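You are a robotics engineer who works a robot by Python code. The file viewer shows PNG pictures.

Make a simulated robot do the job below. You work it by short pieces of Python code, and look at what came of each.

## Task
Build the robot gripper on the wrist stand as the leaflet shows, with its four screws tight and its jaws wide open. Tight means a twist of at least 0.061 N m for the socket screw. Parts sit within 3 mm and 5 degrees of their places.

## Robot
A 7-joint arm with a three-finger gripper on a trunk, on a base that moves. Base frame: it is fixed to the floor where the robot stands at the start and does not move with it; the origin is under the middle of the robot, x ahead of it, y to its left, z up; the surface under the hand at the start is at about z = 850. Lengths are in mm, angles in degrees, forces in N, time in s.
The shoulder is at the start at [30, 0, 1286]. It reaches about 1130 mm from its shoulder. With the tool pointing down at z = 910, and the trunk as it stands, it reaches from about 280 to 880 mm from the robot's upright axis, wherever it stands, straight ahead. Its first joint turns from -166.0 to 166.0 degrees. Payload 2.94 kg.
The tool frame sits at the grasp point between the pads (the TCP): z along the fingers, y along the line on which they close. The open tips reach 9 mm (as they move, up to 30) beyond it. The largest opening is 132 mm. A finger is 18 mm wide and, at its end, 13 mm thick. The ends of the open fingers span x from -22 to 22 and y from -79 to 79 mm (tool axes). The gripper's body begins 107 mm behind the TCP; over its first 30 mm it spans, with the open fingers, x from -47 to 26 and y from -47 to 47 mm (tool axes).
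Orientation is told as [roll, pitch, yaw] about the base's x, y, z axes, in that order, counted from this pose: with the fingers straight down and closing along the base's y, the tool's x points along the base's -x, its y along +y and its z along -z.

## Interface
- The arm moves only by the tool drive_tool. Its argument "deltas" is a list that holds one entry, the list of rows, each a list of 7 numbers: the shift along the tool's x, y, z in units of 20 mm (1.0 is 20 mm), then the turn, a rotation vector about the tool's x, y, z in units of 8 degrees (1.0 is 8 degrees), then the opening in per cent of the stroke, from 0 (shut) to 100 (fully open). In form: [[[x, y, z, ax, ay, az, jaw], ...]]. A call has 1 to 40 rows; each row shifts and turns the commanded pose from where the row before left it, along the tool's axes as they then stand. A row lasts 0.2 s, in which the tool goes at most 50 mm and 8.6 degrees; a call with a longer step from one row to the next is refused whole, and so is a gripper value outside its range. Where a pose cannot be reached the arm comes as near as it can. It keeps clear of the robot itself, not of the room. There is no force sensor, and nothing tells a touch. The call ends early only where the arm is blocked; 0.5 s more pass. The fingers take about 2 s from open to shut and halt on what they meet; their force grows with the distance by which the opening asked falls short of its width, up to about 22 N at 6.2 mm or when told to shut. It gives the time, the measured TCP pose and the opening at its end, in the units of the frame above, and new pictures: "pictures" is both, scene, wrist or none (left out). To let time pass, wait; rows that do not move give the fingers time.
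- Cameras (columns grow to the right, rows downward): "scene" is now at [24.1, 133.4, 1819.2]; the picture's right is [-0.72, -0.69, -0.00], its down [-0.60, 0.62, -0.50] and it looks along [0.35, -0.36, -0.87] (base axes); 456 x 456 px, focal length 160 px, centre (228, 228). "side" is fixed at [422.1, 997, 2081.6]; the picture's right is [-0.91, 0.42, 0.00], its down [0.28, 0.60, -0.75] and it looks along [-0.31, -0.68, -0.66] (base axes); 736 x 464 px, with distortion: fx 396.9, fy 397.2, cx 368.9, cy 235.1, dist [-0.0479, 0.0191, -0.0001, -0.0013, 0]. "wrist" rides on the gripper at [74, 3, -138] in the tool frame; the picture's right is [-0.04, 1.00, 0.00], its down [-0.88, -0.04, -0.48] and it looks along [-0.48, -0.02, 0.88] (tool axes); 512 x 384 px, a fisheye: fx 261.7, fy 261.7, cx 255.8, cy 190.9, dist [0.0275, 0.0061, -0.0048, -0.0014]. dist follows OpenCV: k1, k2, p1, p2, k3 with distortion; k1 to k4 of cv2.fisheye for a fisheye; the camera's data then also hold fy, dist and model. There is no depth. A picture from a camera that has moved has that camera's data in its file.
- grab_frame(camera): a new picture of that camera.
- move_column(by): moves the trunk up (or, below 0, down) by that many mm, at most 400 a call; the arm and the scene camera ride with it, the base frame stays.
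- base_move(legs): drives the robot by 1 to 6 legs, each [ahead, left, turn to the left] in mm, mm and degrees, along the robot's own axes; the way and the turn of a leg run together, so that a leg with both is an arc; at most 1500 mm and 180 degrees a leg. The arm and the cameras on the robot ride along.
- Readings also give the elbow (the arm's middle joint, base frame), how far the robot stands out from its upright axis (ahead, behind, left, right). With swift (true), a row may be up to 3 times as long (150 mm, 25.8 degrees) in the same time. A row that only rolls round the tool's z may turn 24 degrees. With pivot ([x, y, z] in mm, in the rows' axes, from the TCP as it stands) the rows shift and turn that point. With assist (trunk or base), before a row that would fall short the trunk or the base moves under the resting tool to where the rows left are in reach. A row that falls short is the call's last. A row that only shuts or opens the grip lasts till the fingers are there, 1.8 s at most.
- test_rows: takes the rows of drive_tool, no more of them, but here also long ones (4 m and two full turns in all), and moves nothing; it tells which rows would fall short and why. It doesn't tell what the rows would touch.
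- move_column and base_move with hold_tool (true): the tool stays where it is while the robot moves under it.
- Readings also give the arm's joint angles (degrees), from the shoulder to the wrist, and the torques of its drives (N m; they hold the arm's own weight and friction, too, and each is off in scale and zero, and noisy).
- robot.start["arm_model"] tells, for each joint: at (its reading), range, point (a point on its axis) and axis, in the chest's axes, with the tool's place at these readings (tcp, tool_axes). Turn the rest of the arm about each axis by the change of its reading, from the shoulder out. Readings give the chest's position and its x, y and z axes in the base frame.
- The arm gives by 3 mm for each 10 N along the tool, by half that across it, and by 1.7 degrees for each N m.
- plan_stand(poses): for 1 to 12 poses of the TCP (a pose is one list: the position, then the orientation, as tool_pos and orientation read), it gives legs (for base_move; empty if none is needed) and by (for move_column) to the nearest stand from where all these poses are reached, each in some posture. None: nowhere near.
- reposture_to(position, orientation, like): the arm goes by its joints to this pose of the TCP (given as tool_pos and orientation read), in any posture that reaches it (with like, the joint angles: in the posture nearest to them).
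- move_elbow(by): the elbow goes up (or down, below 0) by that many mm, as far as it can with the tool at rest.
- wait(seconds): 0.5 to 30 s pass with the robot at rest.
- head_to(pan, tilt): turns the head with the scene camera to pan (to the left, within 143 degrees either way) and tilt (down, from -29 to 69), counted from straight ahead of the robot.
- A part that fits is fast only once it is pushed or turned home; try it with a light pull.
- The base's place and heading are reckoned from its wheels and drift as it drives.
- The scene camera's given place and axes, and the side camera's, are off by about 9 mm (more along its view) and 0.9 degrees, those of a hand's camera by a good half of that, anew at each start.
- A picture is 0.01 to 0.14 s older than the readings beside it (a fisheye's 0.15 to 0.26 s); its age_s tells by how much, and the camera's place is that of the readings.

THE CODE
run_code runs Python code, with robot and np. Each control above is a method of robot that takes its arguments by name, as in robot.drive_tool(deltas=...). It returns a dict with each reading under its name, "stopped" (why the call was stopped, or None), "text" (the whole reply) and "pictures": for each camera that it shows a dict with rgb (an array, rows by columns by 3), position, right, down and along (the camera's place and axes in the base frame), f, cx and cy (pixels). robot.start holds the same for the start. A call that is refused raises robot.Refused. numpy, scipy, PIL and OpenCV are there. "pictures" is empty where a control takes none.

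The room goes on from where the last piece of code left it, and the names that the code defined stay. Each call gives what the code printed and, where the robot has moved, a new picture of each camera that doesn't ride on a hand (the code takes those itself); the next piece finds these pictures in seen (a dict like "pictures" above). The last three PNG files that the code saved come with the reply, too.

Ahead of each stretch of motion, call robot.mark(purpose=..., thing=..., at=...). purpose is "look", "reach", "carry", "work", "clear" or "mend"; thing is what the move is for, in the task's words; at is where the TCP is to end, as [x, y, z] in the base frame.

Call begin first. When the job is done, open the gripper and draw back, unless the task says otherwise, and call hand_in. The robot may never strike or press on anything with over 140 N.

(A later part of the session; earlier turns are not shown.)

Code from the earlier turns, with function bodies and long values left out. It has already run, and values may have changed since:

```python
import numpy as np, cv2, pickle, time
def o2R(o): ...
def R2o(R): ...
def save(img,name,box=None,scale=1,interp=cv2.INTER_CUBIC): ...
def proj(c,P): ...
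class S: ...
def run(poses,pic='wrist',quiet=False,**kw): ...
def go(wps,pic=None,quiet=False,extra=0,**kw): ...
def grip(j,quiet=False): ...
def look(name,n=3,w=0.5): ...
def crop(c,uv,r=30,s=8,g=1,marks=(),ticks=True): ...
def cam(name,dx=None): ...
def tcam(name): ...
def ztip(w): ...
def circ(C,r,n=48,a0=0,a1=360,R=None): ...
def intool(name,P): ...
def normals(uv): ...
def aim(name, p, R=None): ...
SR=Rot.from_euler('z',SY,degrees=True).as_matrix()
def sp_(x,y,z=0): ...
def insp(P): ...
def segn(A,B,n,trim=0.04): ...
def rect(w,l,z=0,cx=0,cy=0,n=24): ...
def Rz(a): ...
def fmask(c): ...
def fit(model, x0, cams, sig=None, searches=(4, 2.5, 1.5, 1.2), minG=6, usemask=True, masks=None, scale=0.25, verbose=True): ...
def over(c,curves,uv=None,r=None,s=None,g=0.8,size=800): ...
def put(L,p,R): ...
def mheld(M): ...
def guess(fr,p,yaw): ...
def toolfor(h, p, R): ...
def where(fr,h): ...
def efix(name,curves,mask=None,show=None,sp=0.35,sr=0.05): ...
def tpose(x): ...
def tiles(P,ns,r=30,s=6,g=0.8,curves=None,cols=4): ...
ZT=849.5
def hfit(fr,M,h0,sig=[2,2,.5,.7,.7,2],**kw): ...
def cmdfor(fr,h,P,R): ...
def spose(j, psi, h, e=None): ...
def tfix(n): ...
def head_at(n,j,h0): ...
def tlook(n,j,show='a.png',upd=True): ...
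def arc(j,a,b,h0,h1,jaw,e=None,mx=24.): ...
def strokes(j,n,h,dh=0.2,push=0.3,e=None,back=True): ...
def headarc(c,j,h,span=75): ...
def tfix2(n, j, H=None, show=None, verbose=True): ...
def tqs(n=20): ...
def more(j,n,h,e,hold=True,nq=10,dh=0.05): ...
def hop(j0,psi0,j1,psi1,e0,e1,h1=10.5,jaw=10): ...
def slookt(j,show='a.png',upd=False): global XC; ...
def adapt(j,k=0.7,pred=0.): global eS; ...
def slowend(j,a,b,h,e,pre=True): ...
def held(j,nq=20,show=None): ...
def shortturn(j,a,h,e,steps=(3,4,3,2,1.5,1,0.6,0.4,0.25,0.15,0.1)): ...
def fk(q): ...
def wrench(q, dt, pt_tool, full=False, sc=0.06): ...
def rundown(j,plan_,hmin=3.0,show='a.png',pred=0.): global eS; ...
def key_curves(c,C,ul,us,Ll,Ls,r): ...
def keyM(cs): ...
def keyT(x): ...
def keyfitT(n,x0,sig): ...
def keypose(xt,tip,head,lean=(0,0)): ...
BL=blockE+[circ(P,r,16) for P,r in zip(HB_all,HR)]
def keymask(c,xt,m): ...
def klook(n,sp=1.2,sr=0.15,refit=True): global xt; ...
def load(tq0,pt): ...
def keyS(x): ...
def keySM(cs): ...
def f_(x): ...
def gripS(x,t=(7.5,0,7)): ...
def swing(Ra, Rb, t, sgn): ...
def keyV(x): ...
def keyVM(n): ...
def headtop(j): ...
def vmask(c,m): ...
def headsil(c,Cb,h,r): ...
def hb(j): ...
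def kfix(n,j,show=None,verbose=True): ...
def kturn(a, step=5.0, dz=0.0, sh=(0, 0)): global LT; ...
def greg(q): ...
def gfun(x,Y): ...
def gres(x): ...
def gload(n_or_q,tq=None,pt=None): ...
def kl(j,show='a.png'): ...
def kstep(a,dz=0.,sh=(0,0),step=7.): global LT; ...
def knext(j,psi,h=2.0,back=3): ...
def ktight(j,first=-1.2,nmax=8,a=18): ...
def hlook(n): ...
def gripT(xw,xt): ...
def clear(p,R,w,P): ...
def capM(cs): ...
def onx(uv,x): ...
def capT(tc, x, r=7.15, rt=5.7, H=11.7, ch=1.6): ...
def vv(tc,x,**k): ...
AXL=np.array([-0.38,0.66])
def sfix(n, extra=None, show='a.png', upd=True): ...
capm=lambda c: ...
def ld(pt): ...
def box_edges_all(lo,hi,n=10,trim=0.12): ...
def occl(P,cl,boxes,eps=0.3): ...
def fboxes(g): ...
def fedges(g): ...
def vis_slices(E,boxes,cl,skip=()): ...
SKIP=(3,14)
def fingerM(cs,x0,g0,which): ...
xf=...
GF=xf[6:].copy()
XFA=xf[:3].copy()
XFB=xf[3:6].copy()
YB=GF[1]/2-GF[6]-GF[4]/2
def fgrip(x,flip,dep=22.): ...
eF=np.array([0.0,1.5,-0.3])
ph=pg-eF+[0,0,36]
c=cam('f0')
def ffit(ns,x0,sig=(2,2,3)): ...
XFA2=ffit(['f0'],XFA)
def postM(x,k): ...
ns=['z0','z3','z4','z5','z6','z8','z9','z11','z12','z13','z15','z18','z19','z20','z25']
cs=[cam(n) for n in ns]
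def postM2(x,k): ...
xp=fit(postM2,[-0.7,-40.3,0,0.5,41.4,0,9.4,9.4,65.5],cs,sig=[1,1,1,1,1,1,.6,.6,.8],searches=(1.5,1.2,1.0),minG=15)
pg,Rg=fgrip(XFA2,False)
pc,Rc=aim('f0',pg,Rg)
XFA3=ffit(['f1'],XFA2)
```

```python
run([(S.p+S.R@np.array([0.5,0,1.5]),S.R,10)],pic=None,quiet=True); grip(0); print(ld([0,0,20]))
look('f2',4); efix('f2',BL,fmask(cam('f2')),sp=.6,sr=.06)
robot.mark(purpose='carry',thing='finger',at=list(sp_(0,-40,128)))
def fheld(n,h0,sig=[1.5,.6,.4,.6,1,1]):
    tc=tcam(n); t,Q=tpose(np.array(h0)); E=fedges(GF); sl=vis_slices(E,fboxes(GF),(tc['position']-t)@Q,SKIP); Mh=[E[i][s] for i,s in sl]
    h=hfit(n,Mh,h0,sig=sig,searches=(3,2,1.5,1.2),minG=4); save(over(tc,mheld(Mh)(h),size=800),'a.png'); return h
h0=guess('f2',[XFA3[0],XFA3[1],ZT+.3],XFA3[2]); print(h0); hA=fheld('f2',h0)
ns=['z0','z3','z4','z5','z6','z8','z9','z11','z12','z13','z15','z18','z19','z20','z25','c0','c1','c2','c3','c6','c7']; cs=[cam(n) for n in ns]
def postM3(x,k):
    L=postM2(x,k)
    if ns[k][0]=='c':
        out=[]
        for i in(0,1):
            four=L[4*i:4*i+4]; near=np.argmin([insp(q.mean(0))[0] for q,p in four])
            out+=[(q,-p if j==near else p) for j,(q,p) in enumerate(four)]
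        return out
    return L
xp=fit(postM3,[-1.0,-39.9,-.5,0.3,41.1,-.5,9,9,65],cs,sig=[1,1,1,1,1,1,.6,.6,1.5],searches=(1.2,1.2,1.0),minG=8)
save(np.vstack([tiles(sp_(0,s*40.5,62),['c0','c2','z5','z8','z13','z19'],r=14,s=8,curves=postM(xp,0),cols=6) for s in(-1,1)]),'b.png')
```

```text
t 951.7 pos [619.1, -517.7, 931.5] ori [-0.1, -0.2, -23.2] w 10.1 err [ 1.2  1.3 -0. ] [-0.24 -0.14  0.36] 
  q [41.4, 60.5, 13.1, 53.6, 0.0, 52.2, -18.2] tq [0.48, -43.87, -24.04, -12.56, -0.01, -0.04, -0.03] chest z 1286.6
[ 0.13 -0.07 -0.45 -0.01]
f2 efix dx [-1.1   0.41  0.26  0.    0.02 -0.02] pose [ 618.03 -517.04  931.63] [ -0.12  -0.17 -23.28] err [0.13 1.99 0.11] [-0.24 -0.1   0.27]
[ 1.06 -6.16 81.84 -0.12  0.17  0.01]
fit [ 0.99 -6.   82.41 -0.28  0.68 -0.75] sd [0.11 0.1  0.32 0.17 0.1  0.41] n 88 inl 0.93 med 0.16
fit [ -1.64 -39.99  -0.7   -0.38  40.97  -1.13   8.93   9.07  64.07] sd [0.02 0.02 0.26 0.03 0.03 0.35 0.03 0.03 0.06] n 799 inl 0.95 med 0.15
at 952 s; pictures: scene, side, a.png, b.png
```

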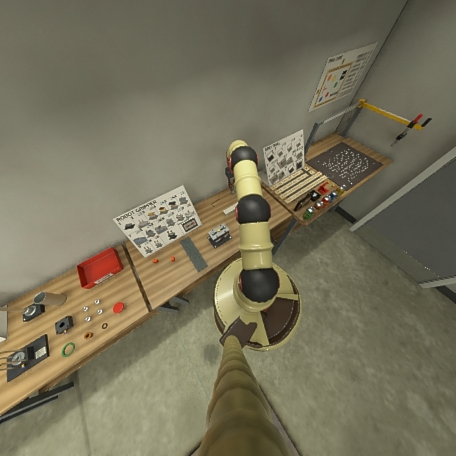

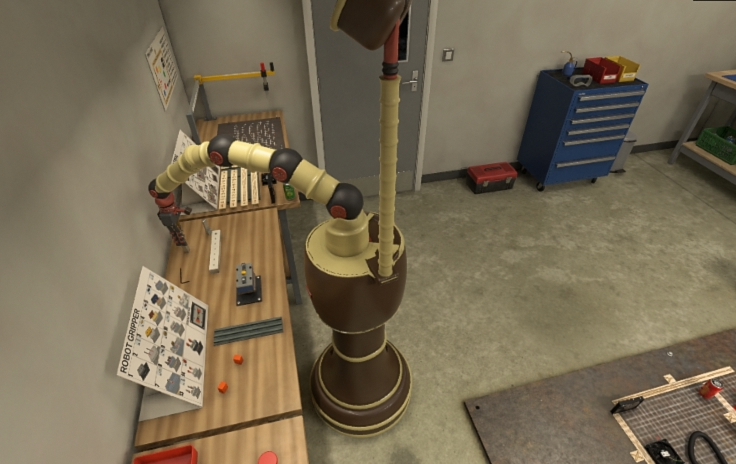

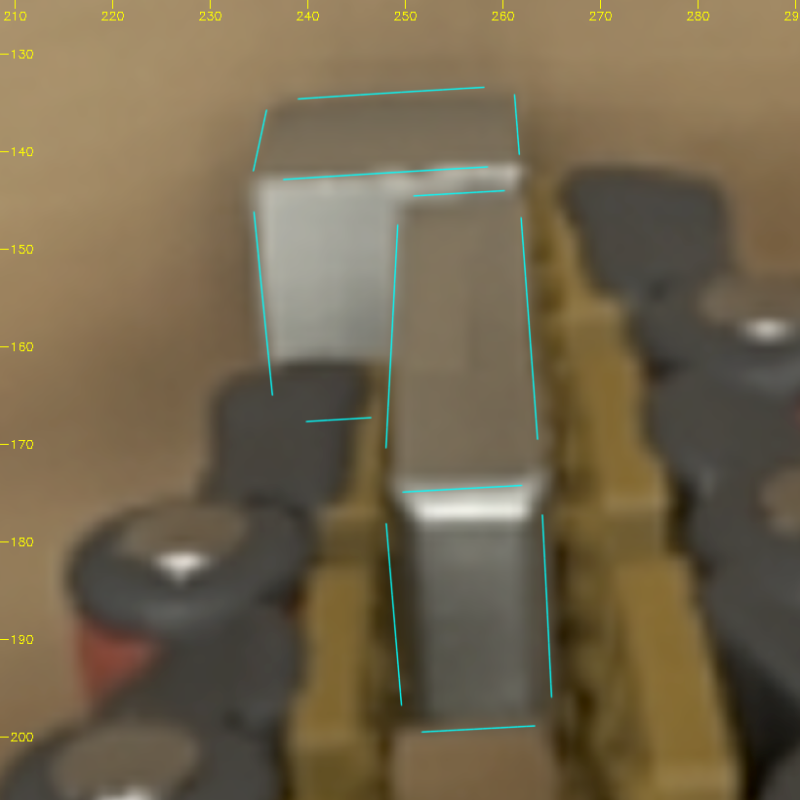

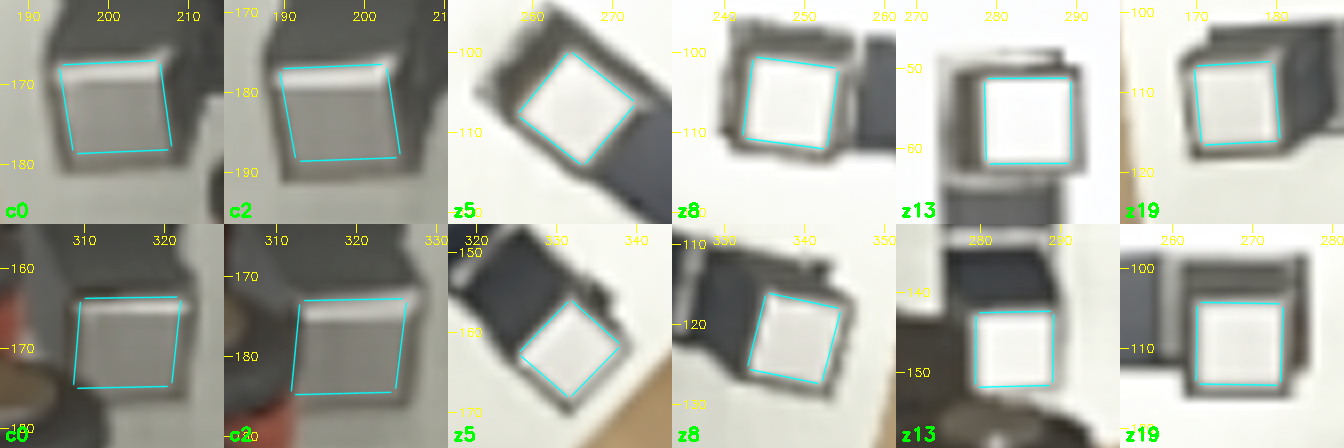

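```python
hA=np.array([1.05,-6.0,82.0,-0.2,0.35,-0.2]); PA=np.array([-1.1,-40.1]); PB=np.array([0.1,41.05])
pt,Rt=toolfor(hA,sp_(*PA,69.5),SR@Rz(-0.6)); eS2=np.array([-0.3,1.4,0.0]); p=pt-eS2; print(R2o(Rt))
go([(S.p+[0,0,45],None,None),(S.p+[-50,70,130],None,None),(p+[18,-30,28],Rt,None),(p+[0,0,14],Rt,None),(p,Rt,None)])
def heldm(h):
    t,Q=tpose(h)
    def f(c):
        out=[np.vstack([circ(sp_(*AXL,z),7.6,12) for z in(46,61)])]
        for lo,hi in fboxes(GF):
            V=np.array([[a,b,d] for a in(lo[0],hi[0]) for b in(lo[1],hi[1]) for d in(lo[2],hi[2])]); out.append((V@Q.T+t)@c['R'].T+c['P'])
        return out+[q for q in STAT]
    return f
STAT=[]
look('f3',4); hA2=fheld('f3',hA,[1,.5,.15,.4,.6,.5]); save(cv2.imread('a.png')[...,::-1],'b.png'); c=sfix('f3',heldm(hA2)); print(where('f3',hA2))
```

```text
[ -0.2   -0.35 -12.23]
t 955.5 pos [404.2, -200.8, 1054.0] ori [0.0, -0.3, -12.2] w 10.1 err [0.1 1.6 0.9] [0.21 0.01 0.03] 
  q [28.3, 4.4, 32.3, 114.5, 0.3, 28.2, -16.4] tq [0.75, -20.18, -17.41, -8.3, -0.01, -0.14, -0.03] chest z 1288.4
fit [ 0.84 -6.01 81.99 -0.33  0.28 -0.07] sd [0.08 0.09 0.14 0.15 0.07 0.34] n 89 inl 0.90 med 0.12
f3 dx [ 0.46 -0.03  0.25  0.02 -0.02 -0.05] err [0.73 2.37 0.54] [ 0.2   0.04 -0.05]
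(array([ -0.2 , -38.69,  70.03]), array([ 0.32,  0.01, -0.78]))
at 956 s; pictures: scene, side, b.png, a.png
```

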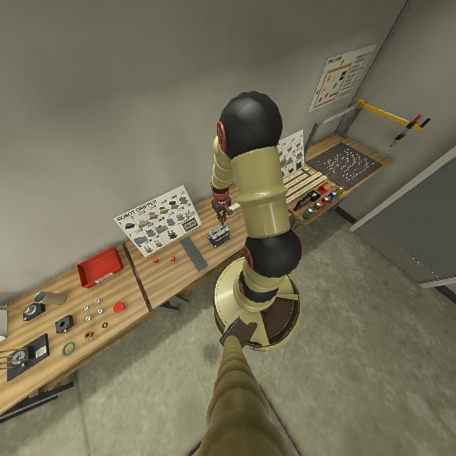

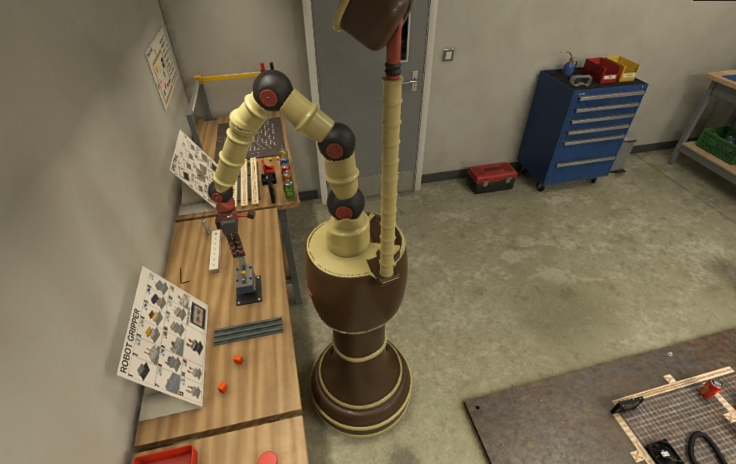

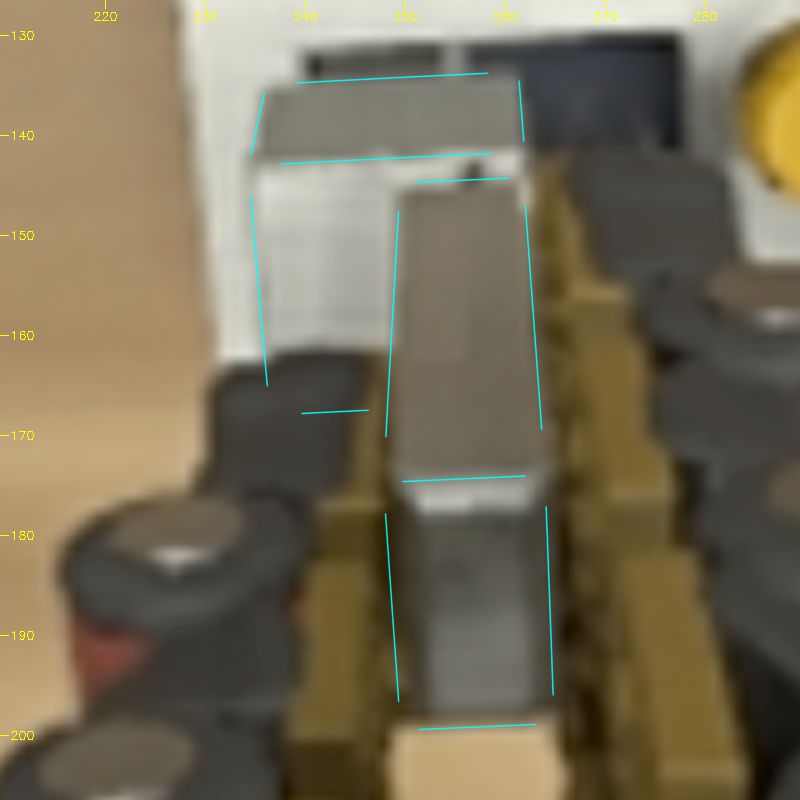

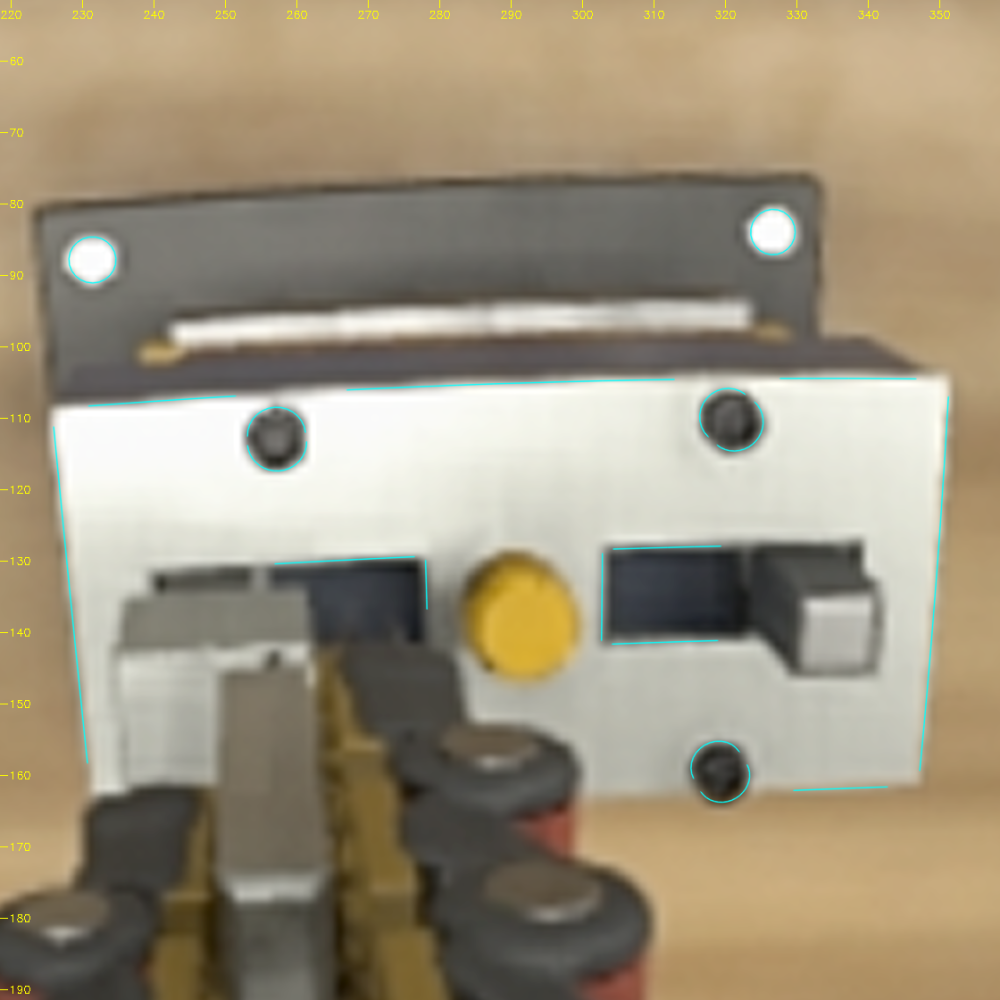

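```python
hA=hA2; pc,Rc=cmdfor('f3',hA,sp_(-1.0,-40.1,66.5),SR@Rz(-0.6))
go([(pc,Rc,None),(pc+[0,0,-5.5],Rc,None)],v=1.8,acc=1.8,blend=1); print(ld(hA[:3]))
c=sfix('f4',heldm(hA)); print(where('f4',hA),gload('f4',pt=hA[:3]))
```

```text
t 957.4 pos [401.8, -202.5, 1043.8] ori [-0.3, -0.7, -12.2] w 10.1 err [-1.3  0.7 -0.2] [ 0.15 -0.38 -0.15] 
  q [28.5, 4.9, 33.1, 114.7, 0.0, 26.4, -16.3] tq [0.29, -20.9, -16.87, -8.67, -0.02, -0.02, -0.13] chest z 1286.5
[-0.09 -0.48 -0.65 -0.1 ]
f4 dx [ 1.13  1.04 -0.35  0.08  0.04  0.  ] err [-0.33  2.09 -0.1 ] [ 0.28 -0.34 -0.17]
(array([ -1.47, -40.36,  60.34]), array([ 0.16, -0.36, -0.72])) [ 0.33 -0.32 -1.03 -0.06]
at 958 s; pictures: scene, side, a.png
```

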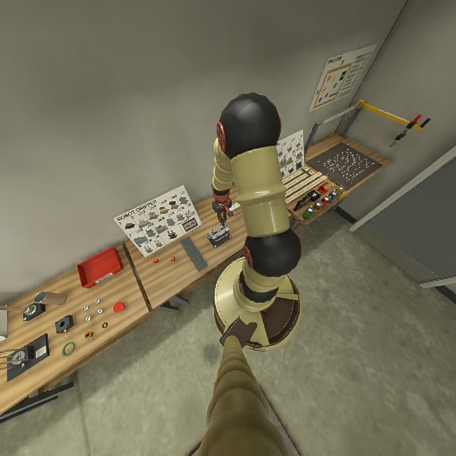

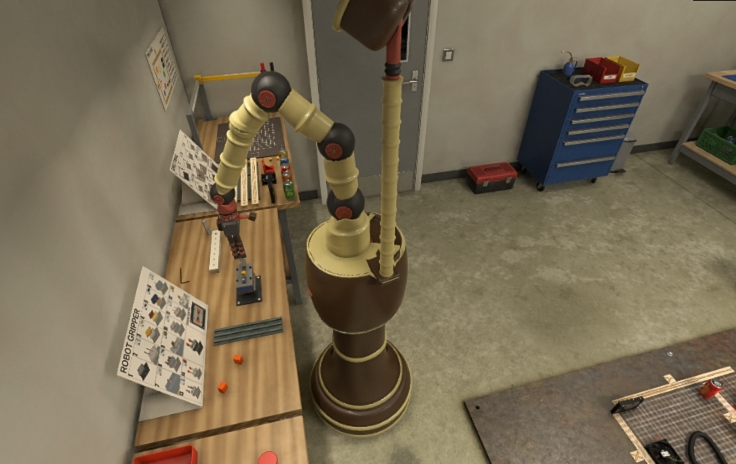

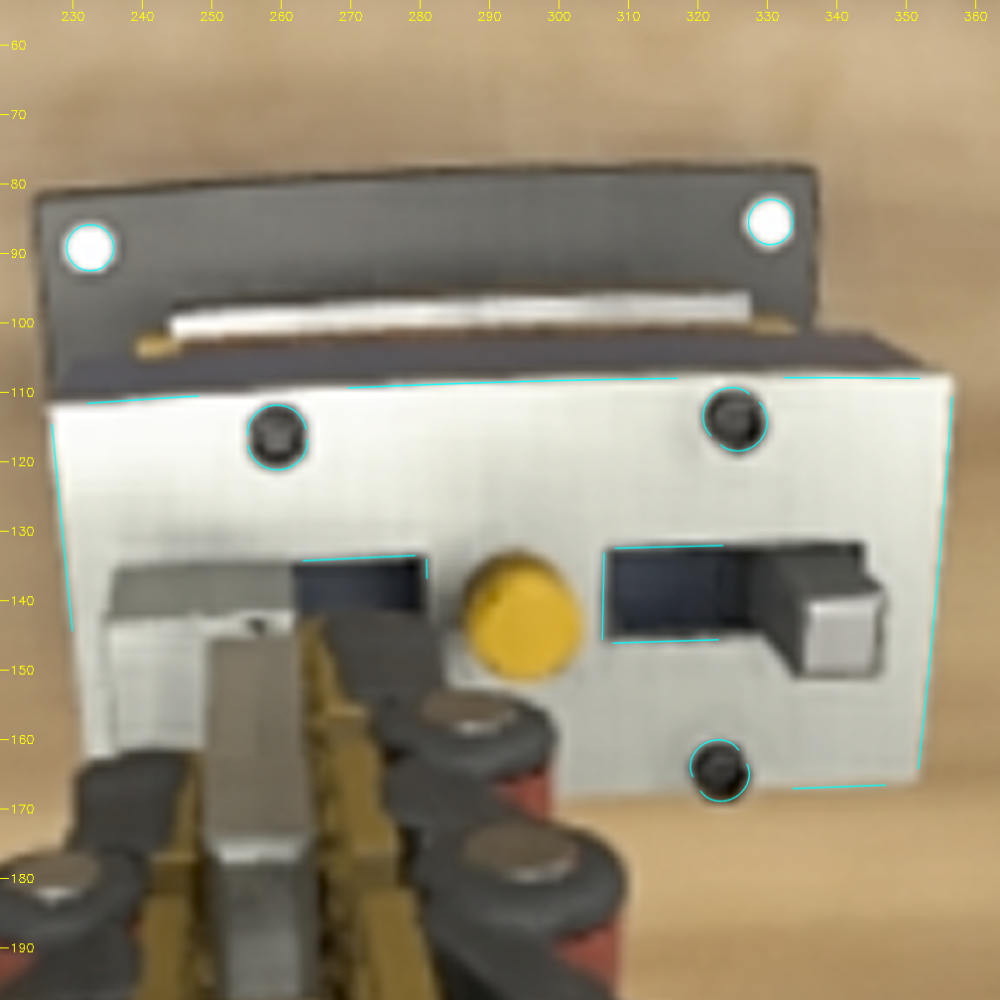

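```python
robot.mark(purpose='work',thing='finger',at=list(S.p-[0,0,14]))
def push(z,steps,pt,fmax=14,sh=(0,0)):
    for i,dz in enumerate(steps):
        go([(S.p+(SR@np.r_[sh,0] if i==0 else 0)+np.array([0,0,-dz]),None,None)],v=1.6,acc=1.6,quiet=True); z-=dz
        f=ld(pt); print('%.1f'%z,f,S.mp-S.p,S.w)
        if f[2]>fmax or np.linalg.norm(f[:2])>5: break
    return z
z=push(60.4,(4,3,3,2.5,2,2,2),hA[:3],sh=(0.3,0.1))
c=sfix('f5',heldm(hA)); print(where('f5',hA),gload('f5',pt=hA[:3])); save(cv2.imread('a.png')[...,::-1],'b.png'); h=fheld('f5',hA,[1,.5,1,.4,1,.5]); print(where('f5',h))
```

```text
56.4 [-0.14 -0.51 -0.96 -0.07] [-0.53  2.43  0.19] 10.1
53.4 [-0.01  0.03 -0.81  0.02] [0.67 1.83 0.59] 10.1
50.4 [-0.48 -0.27  0.55 -0.11] [0.07 1.23 1.29] 10.1
47.9 [ 0.07 -0.35 -0.02 -0.09] [-1.23  0.73  0.99] 10.1
45.9 [-1.42 -0.67  4.76 -0.07] [-0.93  1.43  1.29] 10.1
43.9 [-1.98 -0.53  8.23 -0.09] [-0.53  1.33  3.39] 10.1
41.9 [-2.76 -1.43 12.34  0.06] [-0.43  1.43  5.39] 10.1
f5 dx [ 0.17 -0.17 -0.42  0.08  0.05 -0.02] err [0.38 2.07 5.23] [ 0.21 -0.15 -0.17]
(array([ -0.73, -40.3 ,  47.19]), array([ 0.04, -0.19, -0.72])) [-3.21 -0.93 12.28  0.02]
fit [ 0.81 -6.02 82.83 -0.42  0.76  0.04] sd [0.13 0.09 0.43 0.16 0.11 0.33] n 86 inl 0.88 med 0.11
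(array([ -0.69, -40.32,  46.35]), array([ 0.13,  0.3 , -0.82]))
at 963 s; pictures: scene, side, b.png, a.png
```

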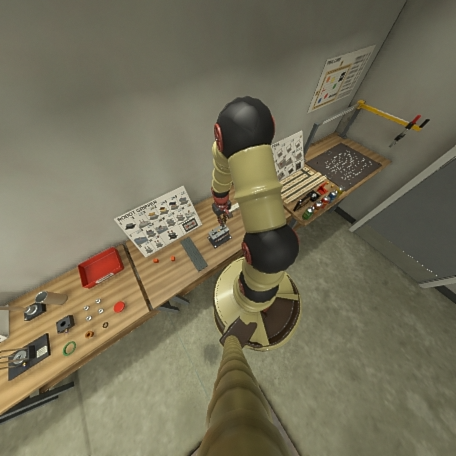

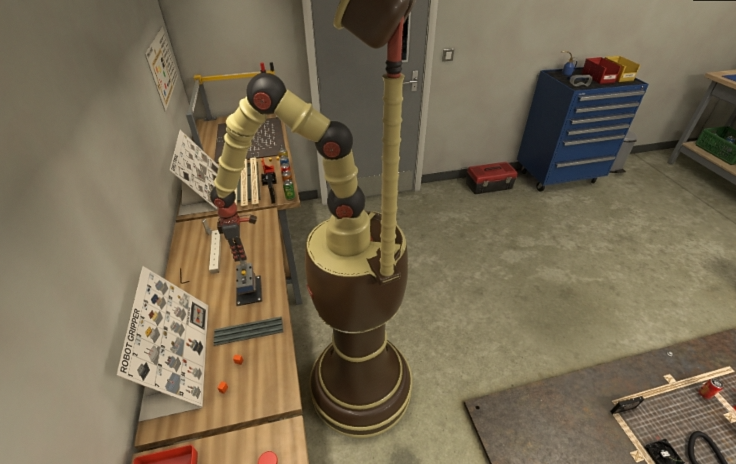

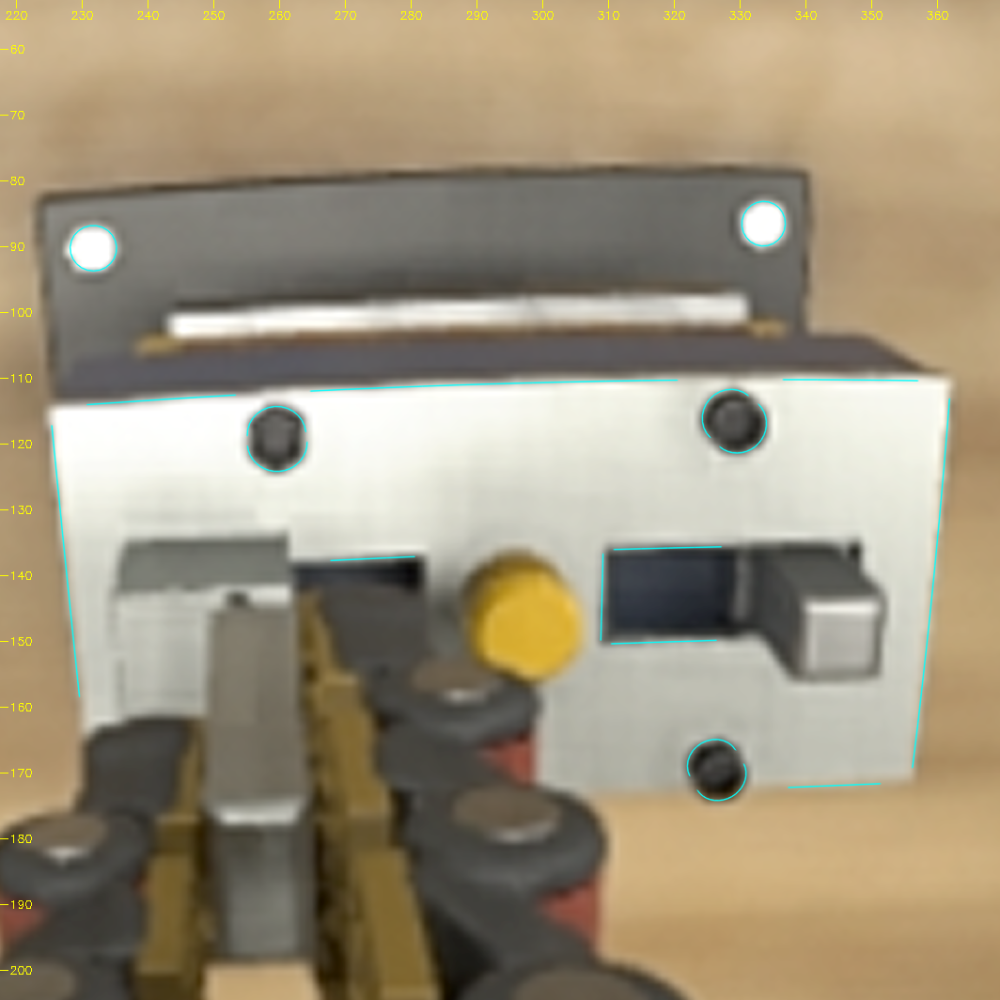

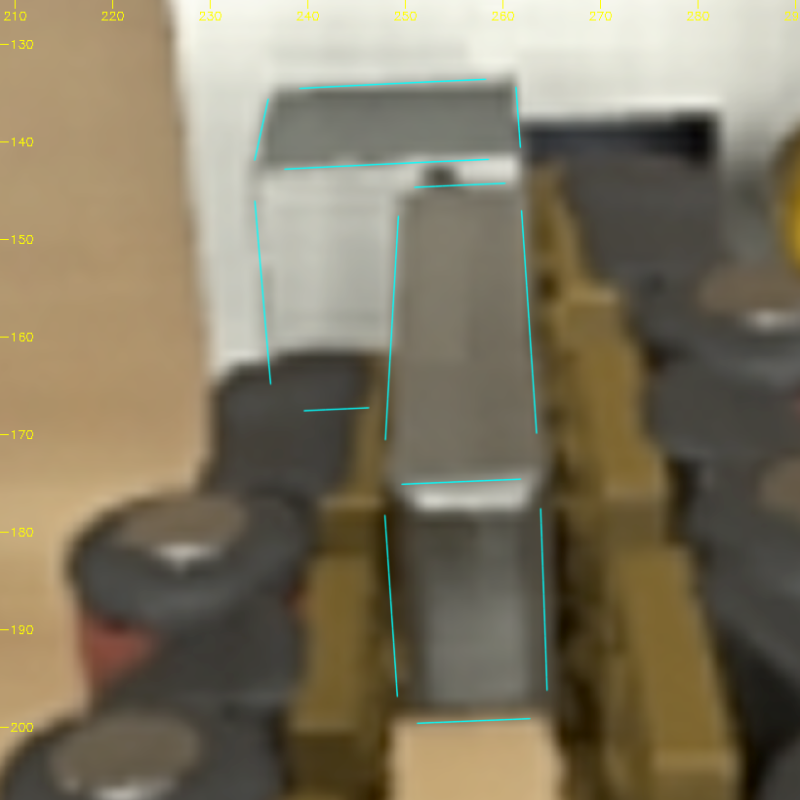

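```python
robot.mark(purpose='work',thing='jaws',at=list(S.p+SR@np.array([0,-3.5,5])))
p=S.p+[0,0,4.9]
go([(p,None,None),(p+SR@np.array([0,-3.6,0]),None,None)],v=1.6,acc=1.6,blend=0.3); print(ld(hA[:3]))
c=sfix('f6',heldm(hA)); print(where('f6',hA),gload('f6',pt=hA[:3]))
def postB(n,x0=(0.1,41.05)):
    c=cam(n); sil=lambda x,k:[segn(sp_(x[0]+6,x[1]-5,63.3),sp_(x[0]+6,x[1]+5,63.3),8),segn(sp_(x[0]-4,x[1]+6,63.3),sp_(x[0]+5,x[1]+6,63.3),8)]
    return fit(sil,x0,[c],sig=[2,3],searches=(3,2,1.2),usemask=False,verbose=False),sil
for n in('f3','f4','f5','f6'): print(n,postB(n)[0])
save(np.hstack([crop(cam(n),proj(cam(n),sp_(0,40,55)),25,12,0.8) for n in('f5','f6')]),'b.png')
```

```text
t 964.6 pos [403.9, -202.0, 1031.4] ori [-0.2, -0.5, -12.1] w 10.1 err [1.2 4.7 1. ] [ 0.29 -0.2  -0.05] 
  q [28.8, 6.9, 34.0, 113.8, 0.3, 24.6, -16.9] tq [1.54, -19.33, -16.61, -8.36, -0.5, -0.24, -0.09] chest z 1292.6
[ 0.86  2.91  2.87 -0.08]
f6 dx [-0.12 -0.45 -0.34  0.08 -0.01 -0.02] err [0.64 4.17 0.43] [ 0.37 -0.13 -0.07]
(array([ -0.95, -41.56,  47.27]), array([ 0.2 , -0.14, -0.62])) [1.77 4.23 1.33 0.09]
f3 [ 0.65 41.84]
f4 [ 0.63 41.82]
f5 [ 0.65 41.69]
f6 [ 0.64 41.62]
at 965 s; pictures: scene, side, a.png, b.png
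```

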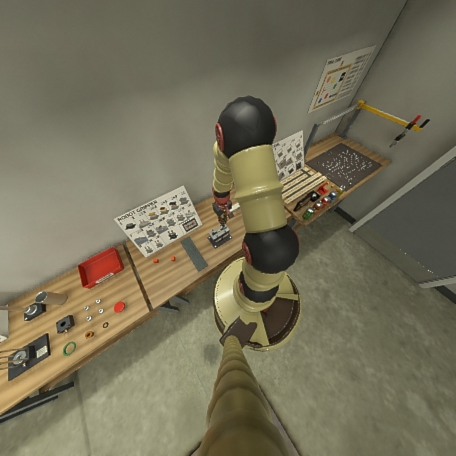

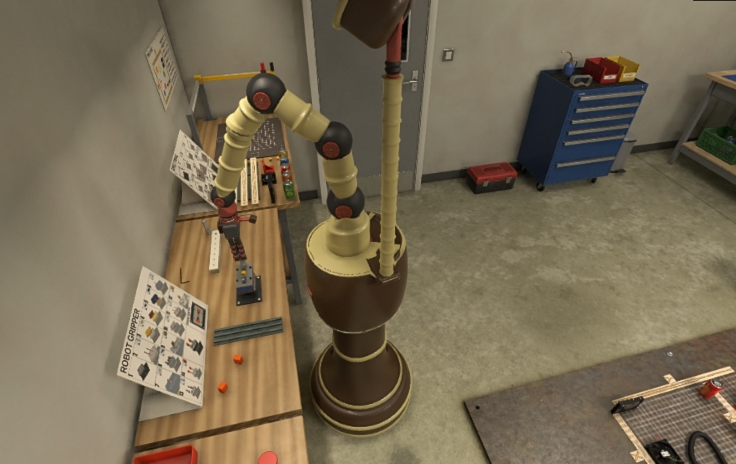

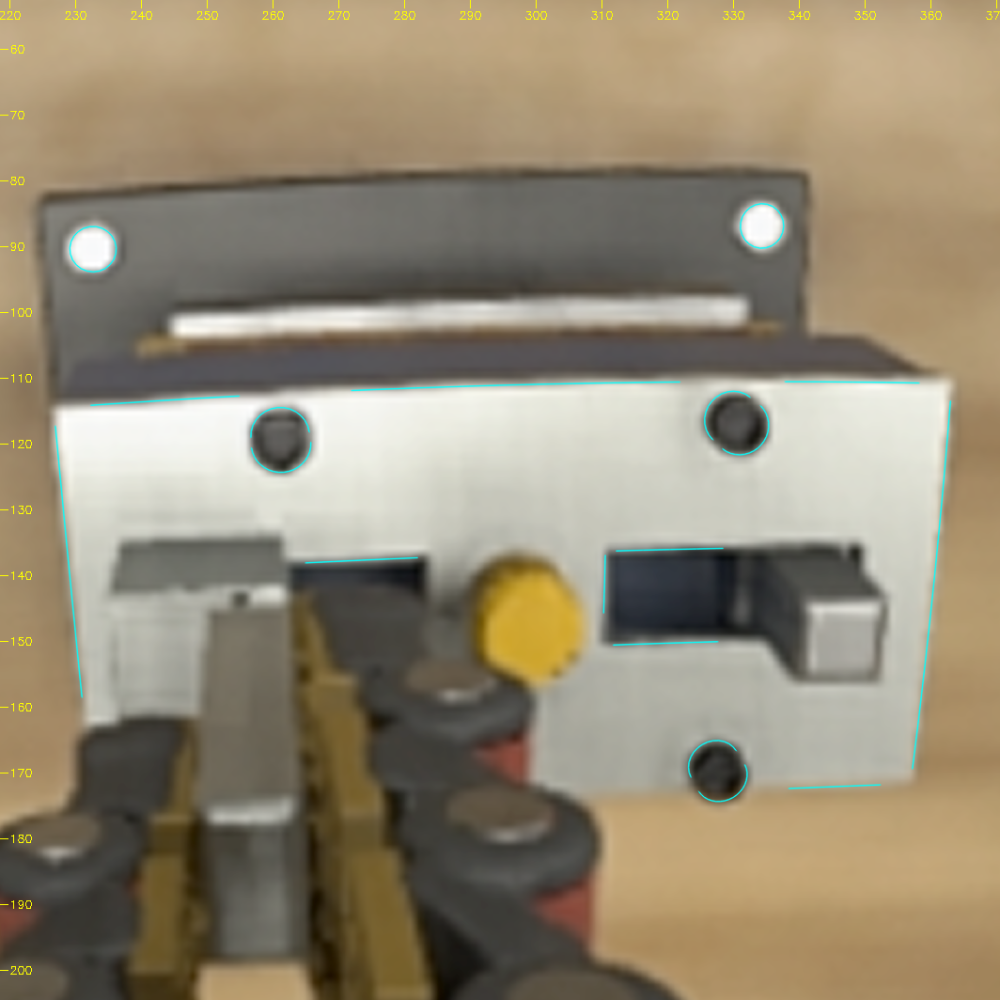

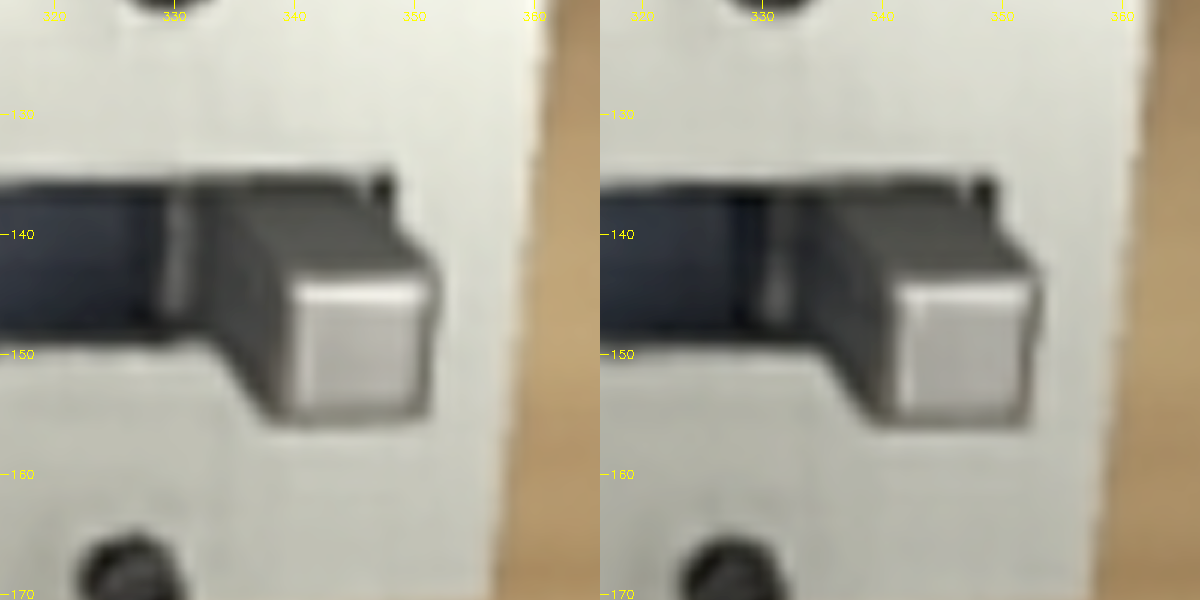

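```python
go([(S.p+SR@np.array([0.3,-2.6,0.3]),None,None)],v=1.3,acc=1.3); print(ld(hA[:3]))
c=sfix('f7',heldm(hA)); print(where('f7',hA),gload('f7',pt=hA[:3])); print(postB('f7')[0]); save(cv2.imread('a.png')[...,::-1],'b.png'); h=fheld('f7',hA,[1,1,.2,.8,1,.5]); print(where('f7',h))
```

```text
t 965.7 pos [403.6, -202.2, 1031.4] ori [-0.1, -0.6, -12.1] w 10.1 err [1.1 7.1 0.7] [ 0.36 -0.32 -0.05] 
  q [29.1, 6.8, 34.1, 113.9, 0.7, 24.5, -17.6] tq [4.69, -21.07, -18.55, -9.01, -1.74, -0.13, 0.18] chest z 1292.1
[ 5.59 10.31 -2.08  0.15]
f7 dx [-0.14 -0.45 -0.24  0.1   0.   -0.02] err [0.61 6.53 0.23] [ 0.48 -0.22 -0.08]
(array([ -1.05, -41.68,  47.35]), array([ 0.32, -0.2 , -0.64])) [ 4.03  7.69 -0.43  0.01]
[ 0.67 41.63]
fit [ 0.92 -5.57 82.1  -0.66  0.51 -0.05] sd [0.08 0.12 0.19 0.2  0.08 0.35] n 85 inl 0.82 med 0.17
(array([ -1.12, -41.25,  47.25]), array([ 0.65,  0.03, -0.65]))
at 966 s; pictures: scene, side, b.png, a.png
```

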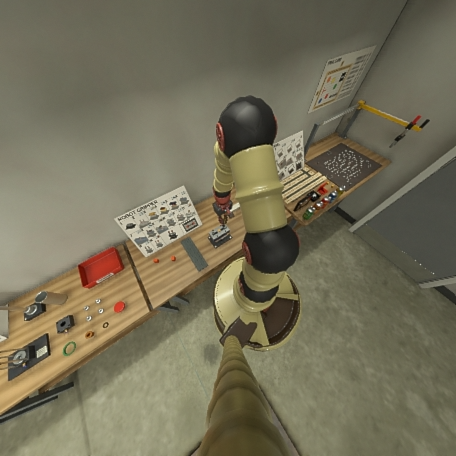

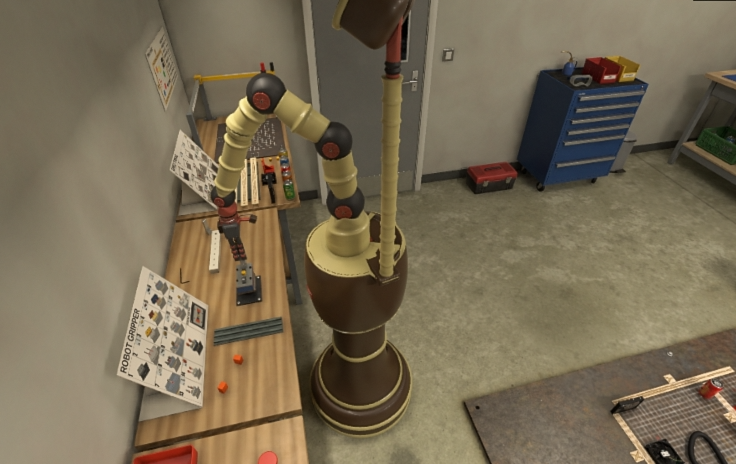

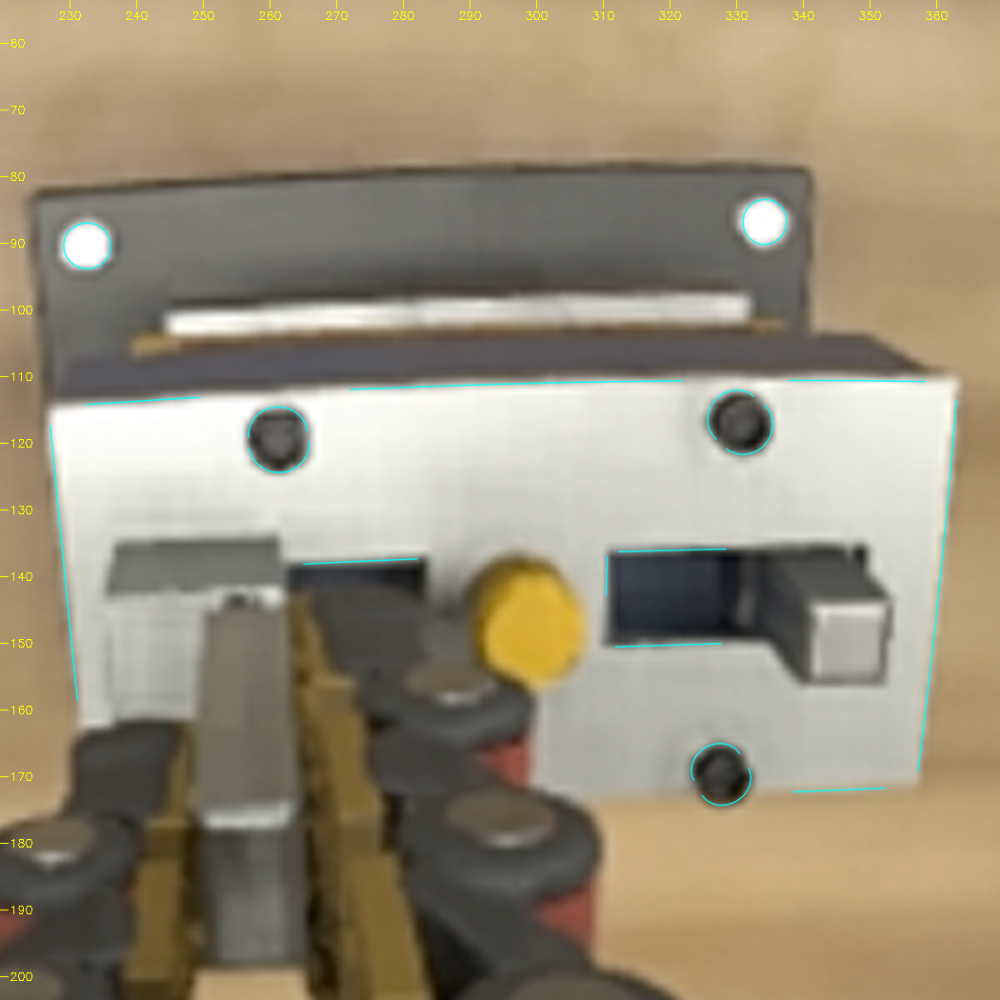

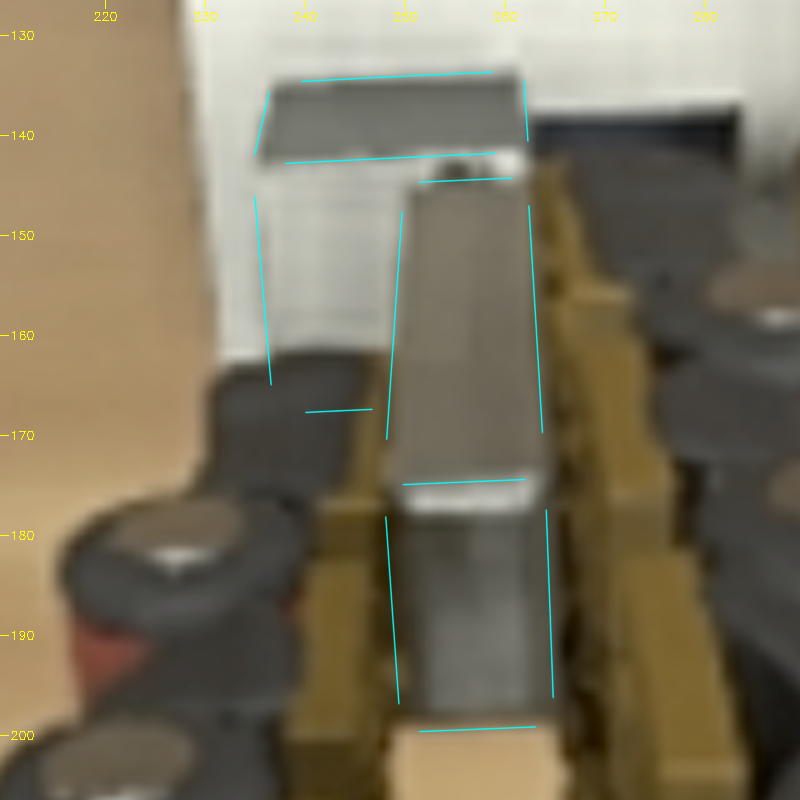

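```python
p=S.p+SR@np.array([-0.2,4.2,0])
go([(p,None,None),(p+[0,0,2.2],None,None)],v=1.8,acc=1.8,blend=0.2); print(ld(hA[:3]))
c=sfix('f8',heldm(hA)); print(where('f8',hA),gload('f8',pt=hA[:3])); print(postB('f8')[0])
```

```text
t 967.2 pos [403.6, -201.8, 1031.5] ori [-0.4, -0.6, -12.1] w 10.1 err [ 0.5  3.3 -1.4] [ 0.07 -0.26 -0.05] 
  q [28.7, 6.6, 34.1, 114.1, -0.2, 24.4, -16.4] tq [1.15, -23.0, -18.34, -8.14, -0.47, 0.59, -0.06] chest z 1292.7
[ 2.94  1.28 -6.47 -0.07]
f8 dx [ 0.49 -0.6   0.07  0.03  0.05 -0.01] err [-0.05  2.94 -1.75] [ 0.11 -0.18 -0.11]
(array([ -1.15, -41.67,  47.62]), array([-0.05, -0.24, -0.66])) [ 3.32  1.01 -7.07  0.06]
[ 0.5  41.56]
at 968 s; pictures: scene, side, a.png
```

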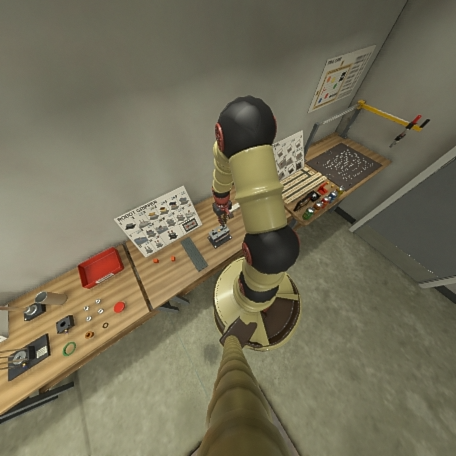

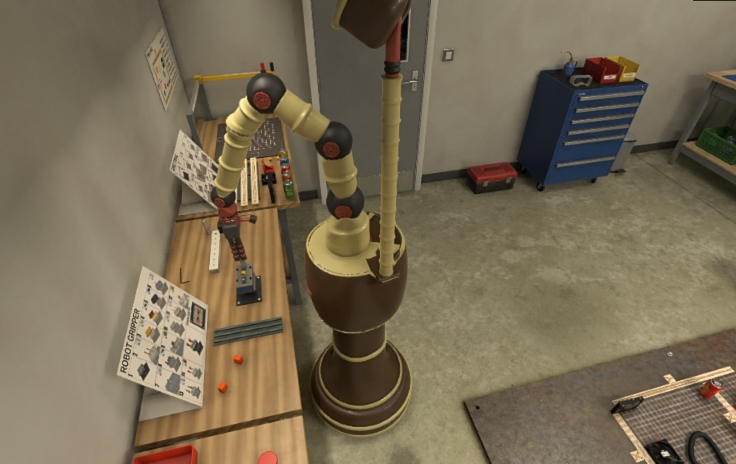

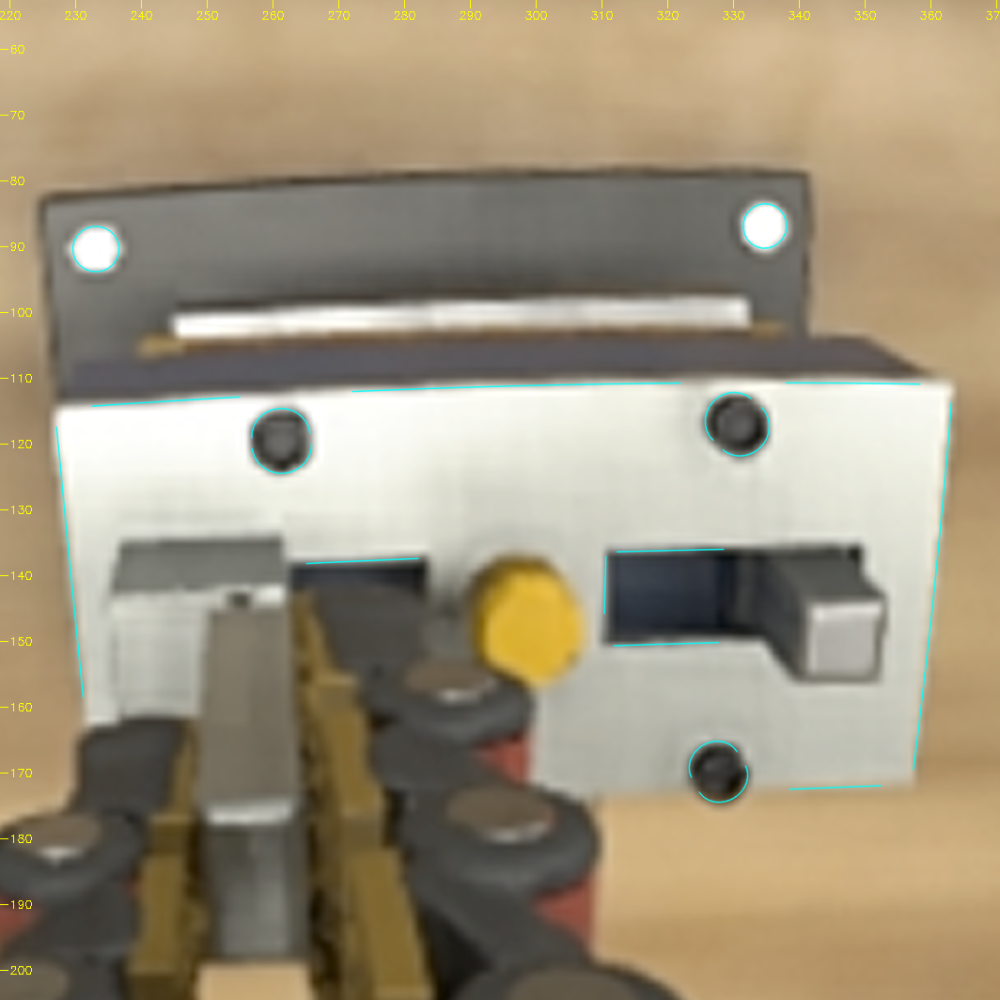

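```python
robot.mark(purpose='clear',thing='finger',at=list(S.p+[0,0,40]))
go([(S.p+[0,0.4,-2.0],None,None)],quiet=True); grip(17,quiet=True)
pg,Rg=fgrip(XFB,True); print(pg,R2o(Rg)); robot.mark(purpose='reach',thing='finger',at=list(pg))
ph=pg-np.array([-0.3,1.9,-0.5])+[0,0,36]
go([(S.p+[0,0,42],None,None),(S.p+[25,-90,45],o2R([0,0,0]),20),(ph+[-8,45,35],Rg,20),(ph,Rg,20)])
look('g0',4); efix('g0',BL,fmask(cam('g0')),sp=.6,sr=.06); XFB2=ffit(['g0'],XFB); save(cam('g0')['rgb'],'b.png',scale=2)
```

```text
[ 506.92 -613.12  931.4 ] [ 0.   0.  34.2]
t 972.5 pos [507.3, -612.7, 968.1] ori [0.1, -0.1, 34.4] w 26.5 err [0.1 2.3 0.2] [ 0.14 -0.03  0.2 ] 
  q [52.2, 55.7, 15.0, 54.7, 0.2, 54.3, -86.7] tq [-0.03, -41.74, -23.81, -14.42, -0.19, 0.05, -0.01] chest z 1286.7
g0 efix dx [-0.43  0.73 -0.36 -0.04  0.02 -0.  ] pose [ 507.42 -612.11  967.4 ] [ 0.03 -0.06 34.31] err [ 0.2   2.91 -0.5 ] [ 0.06 -0.03  0.11]
fit [ 503.77 -607.92 -146.58] sd [0.04 0.03 0.25] n 137 inl 0.90 med 0.12
at 973 s; pictures: scene, side, a.png, b.png
```

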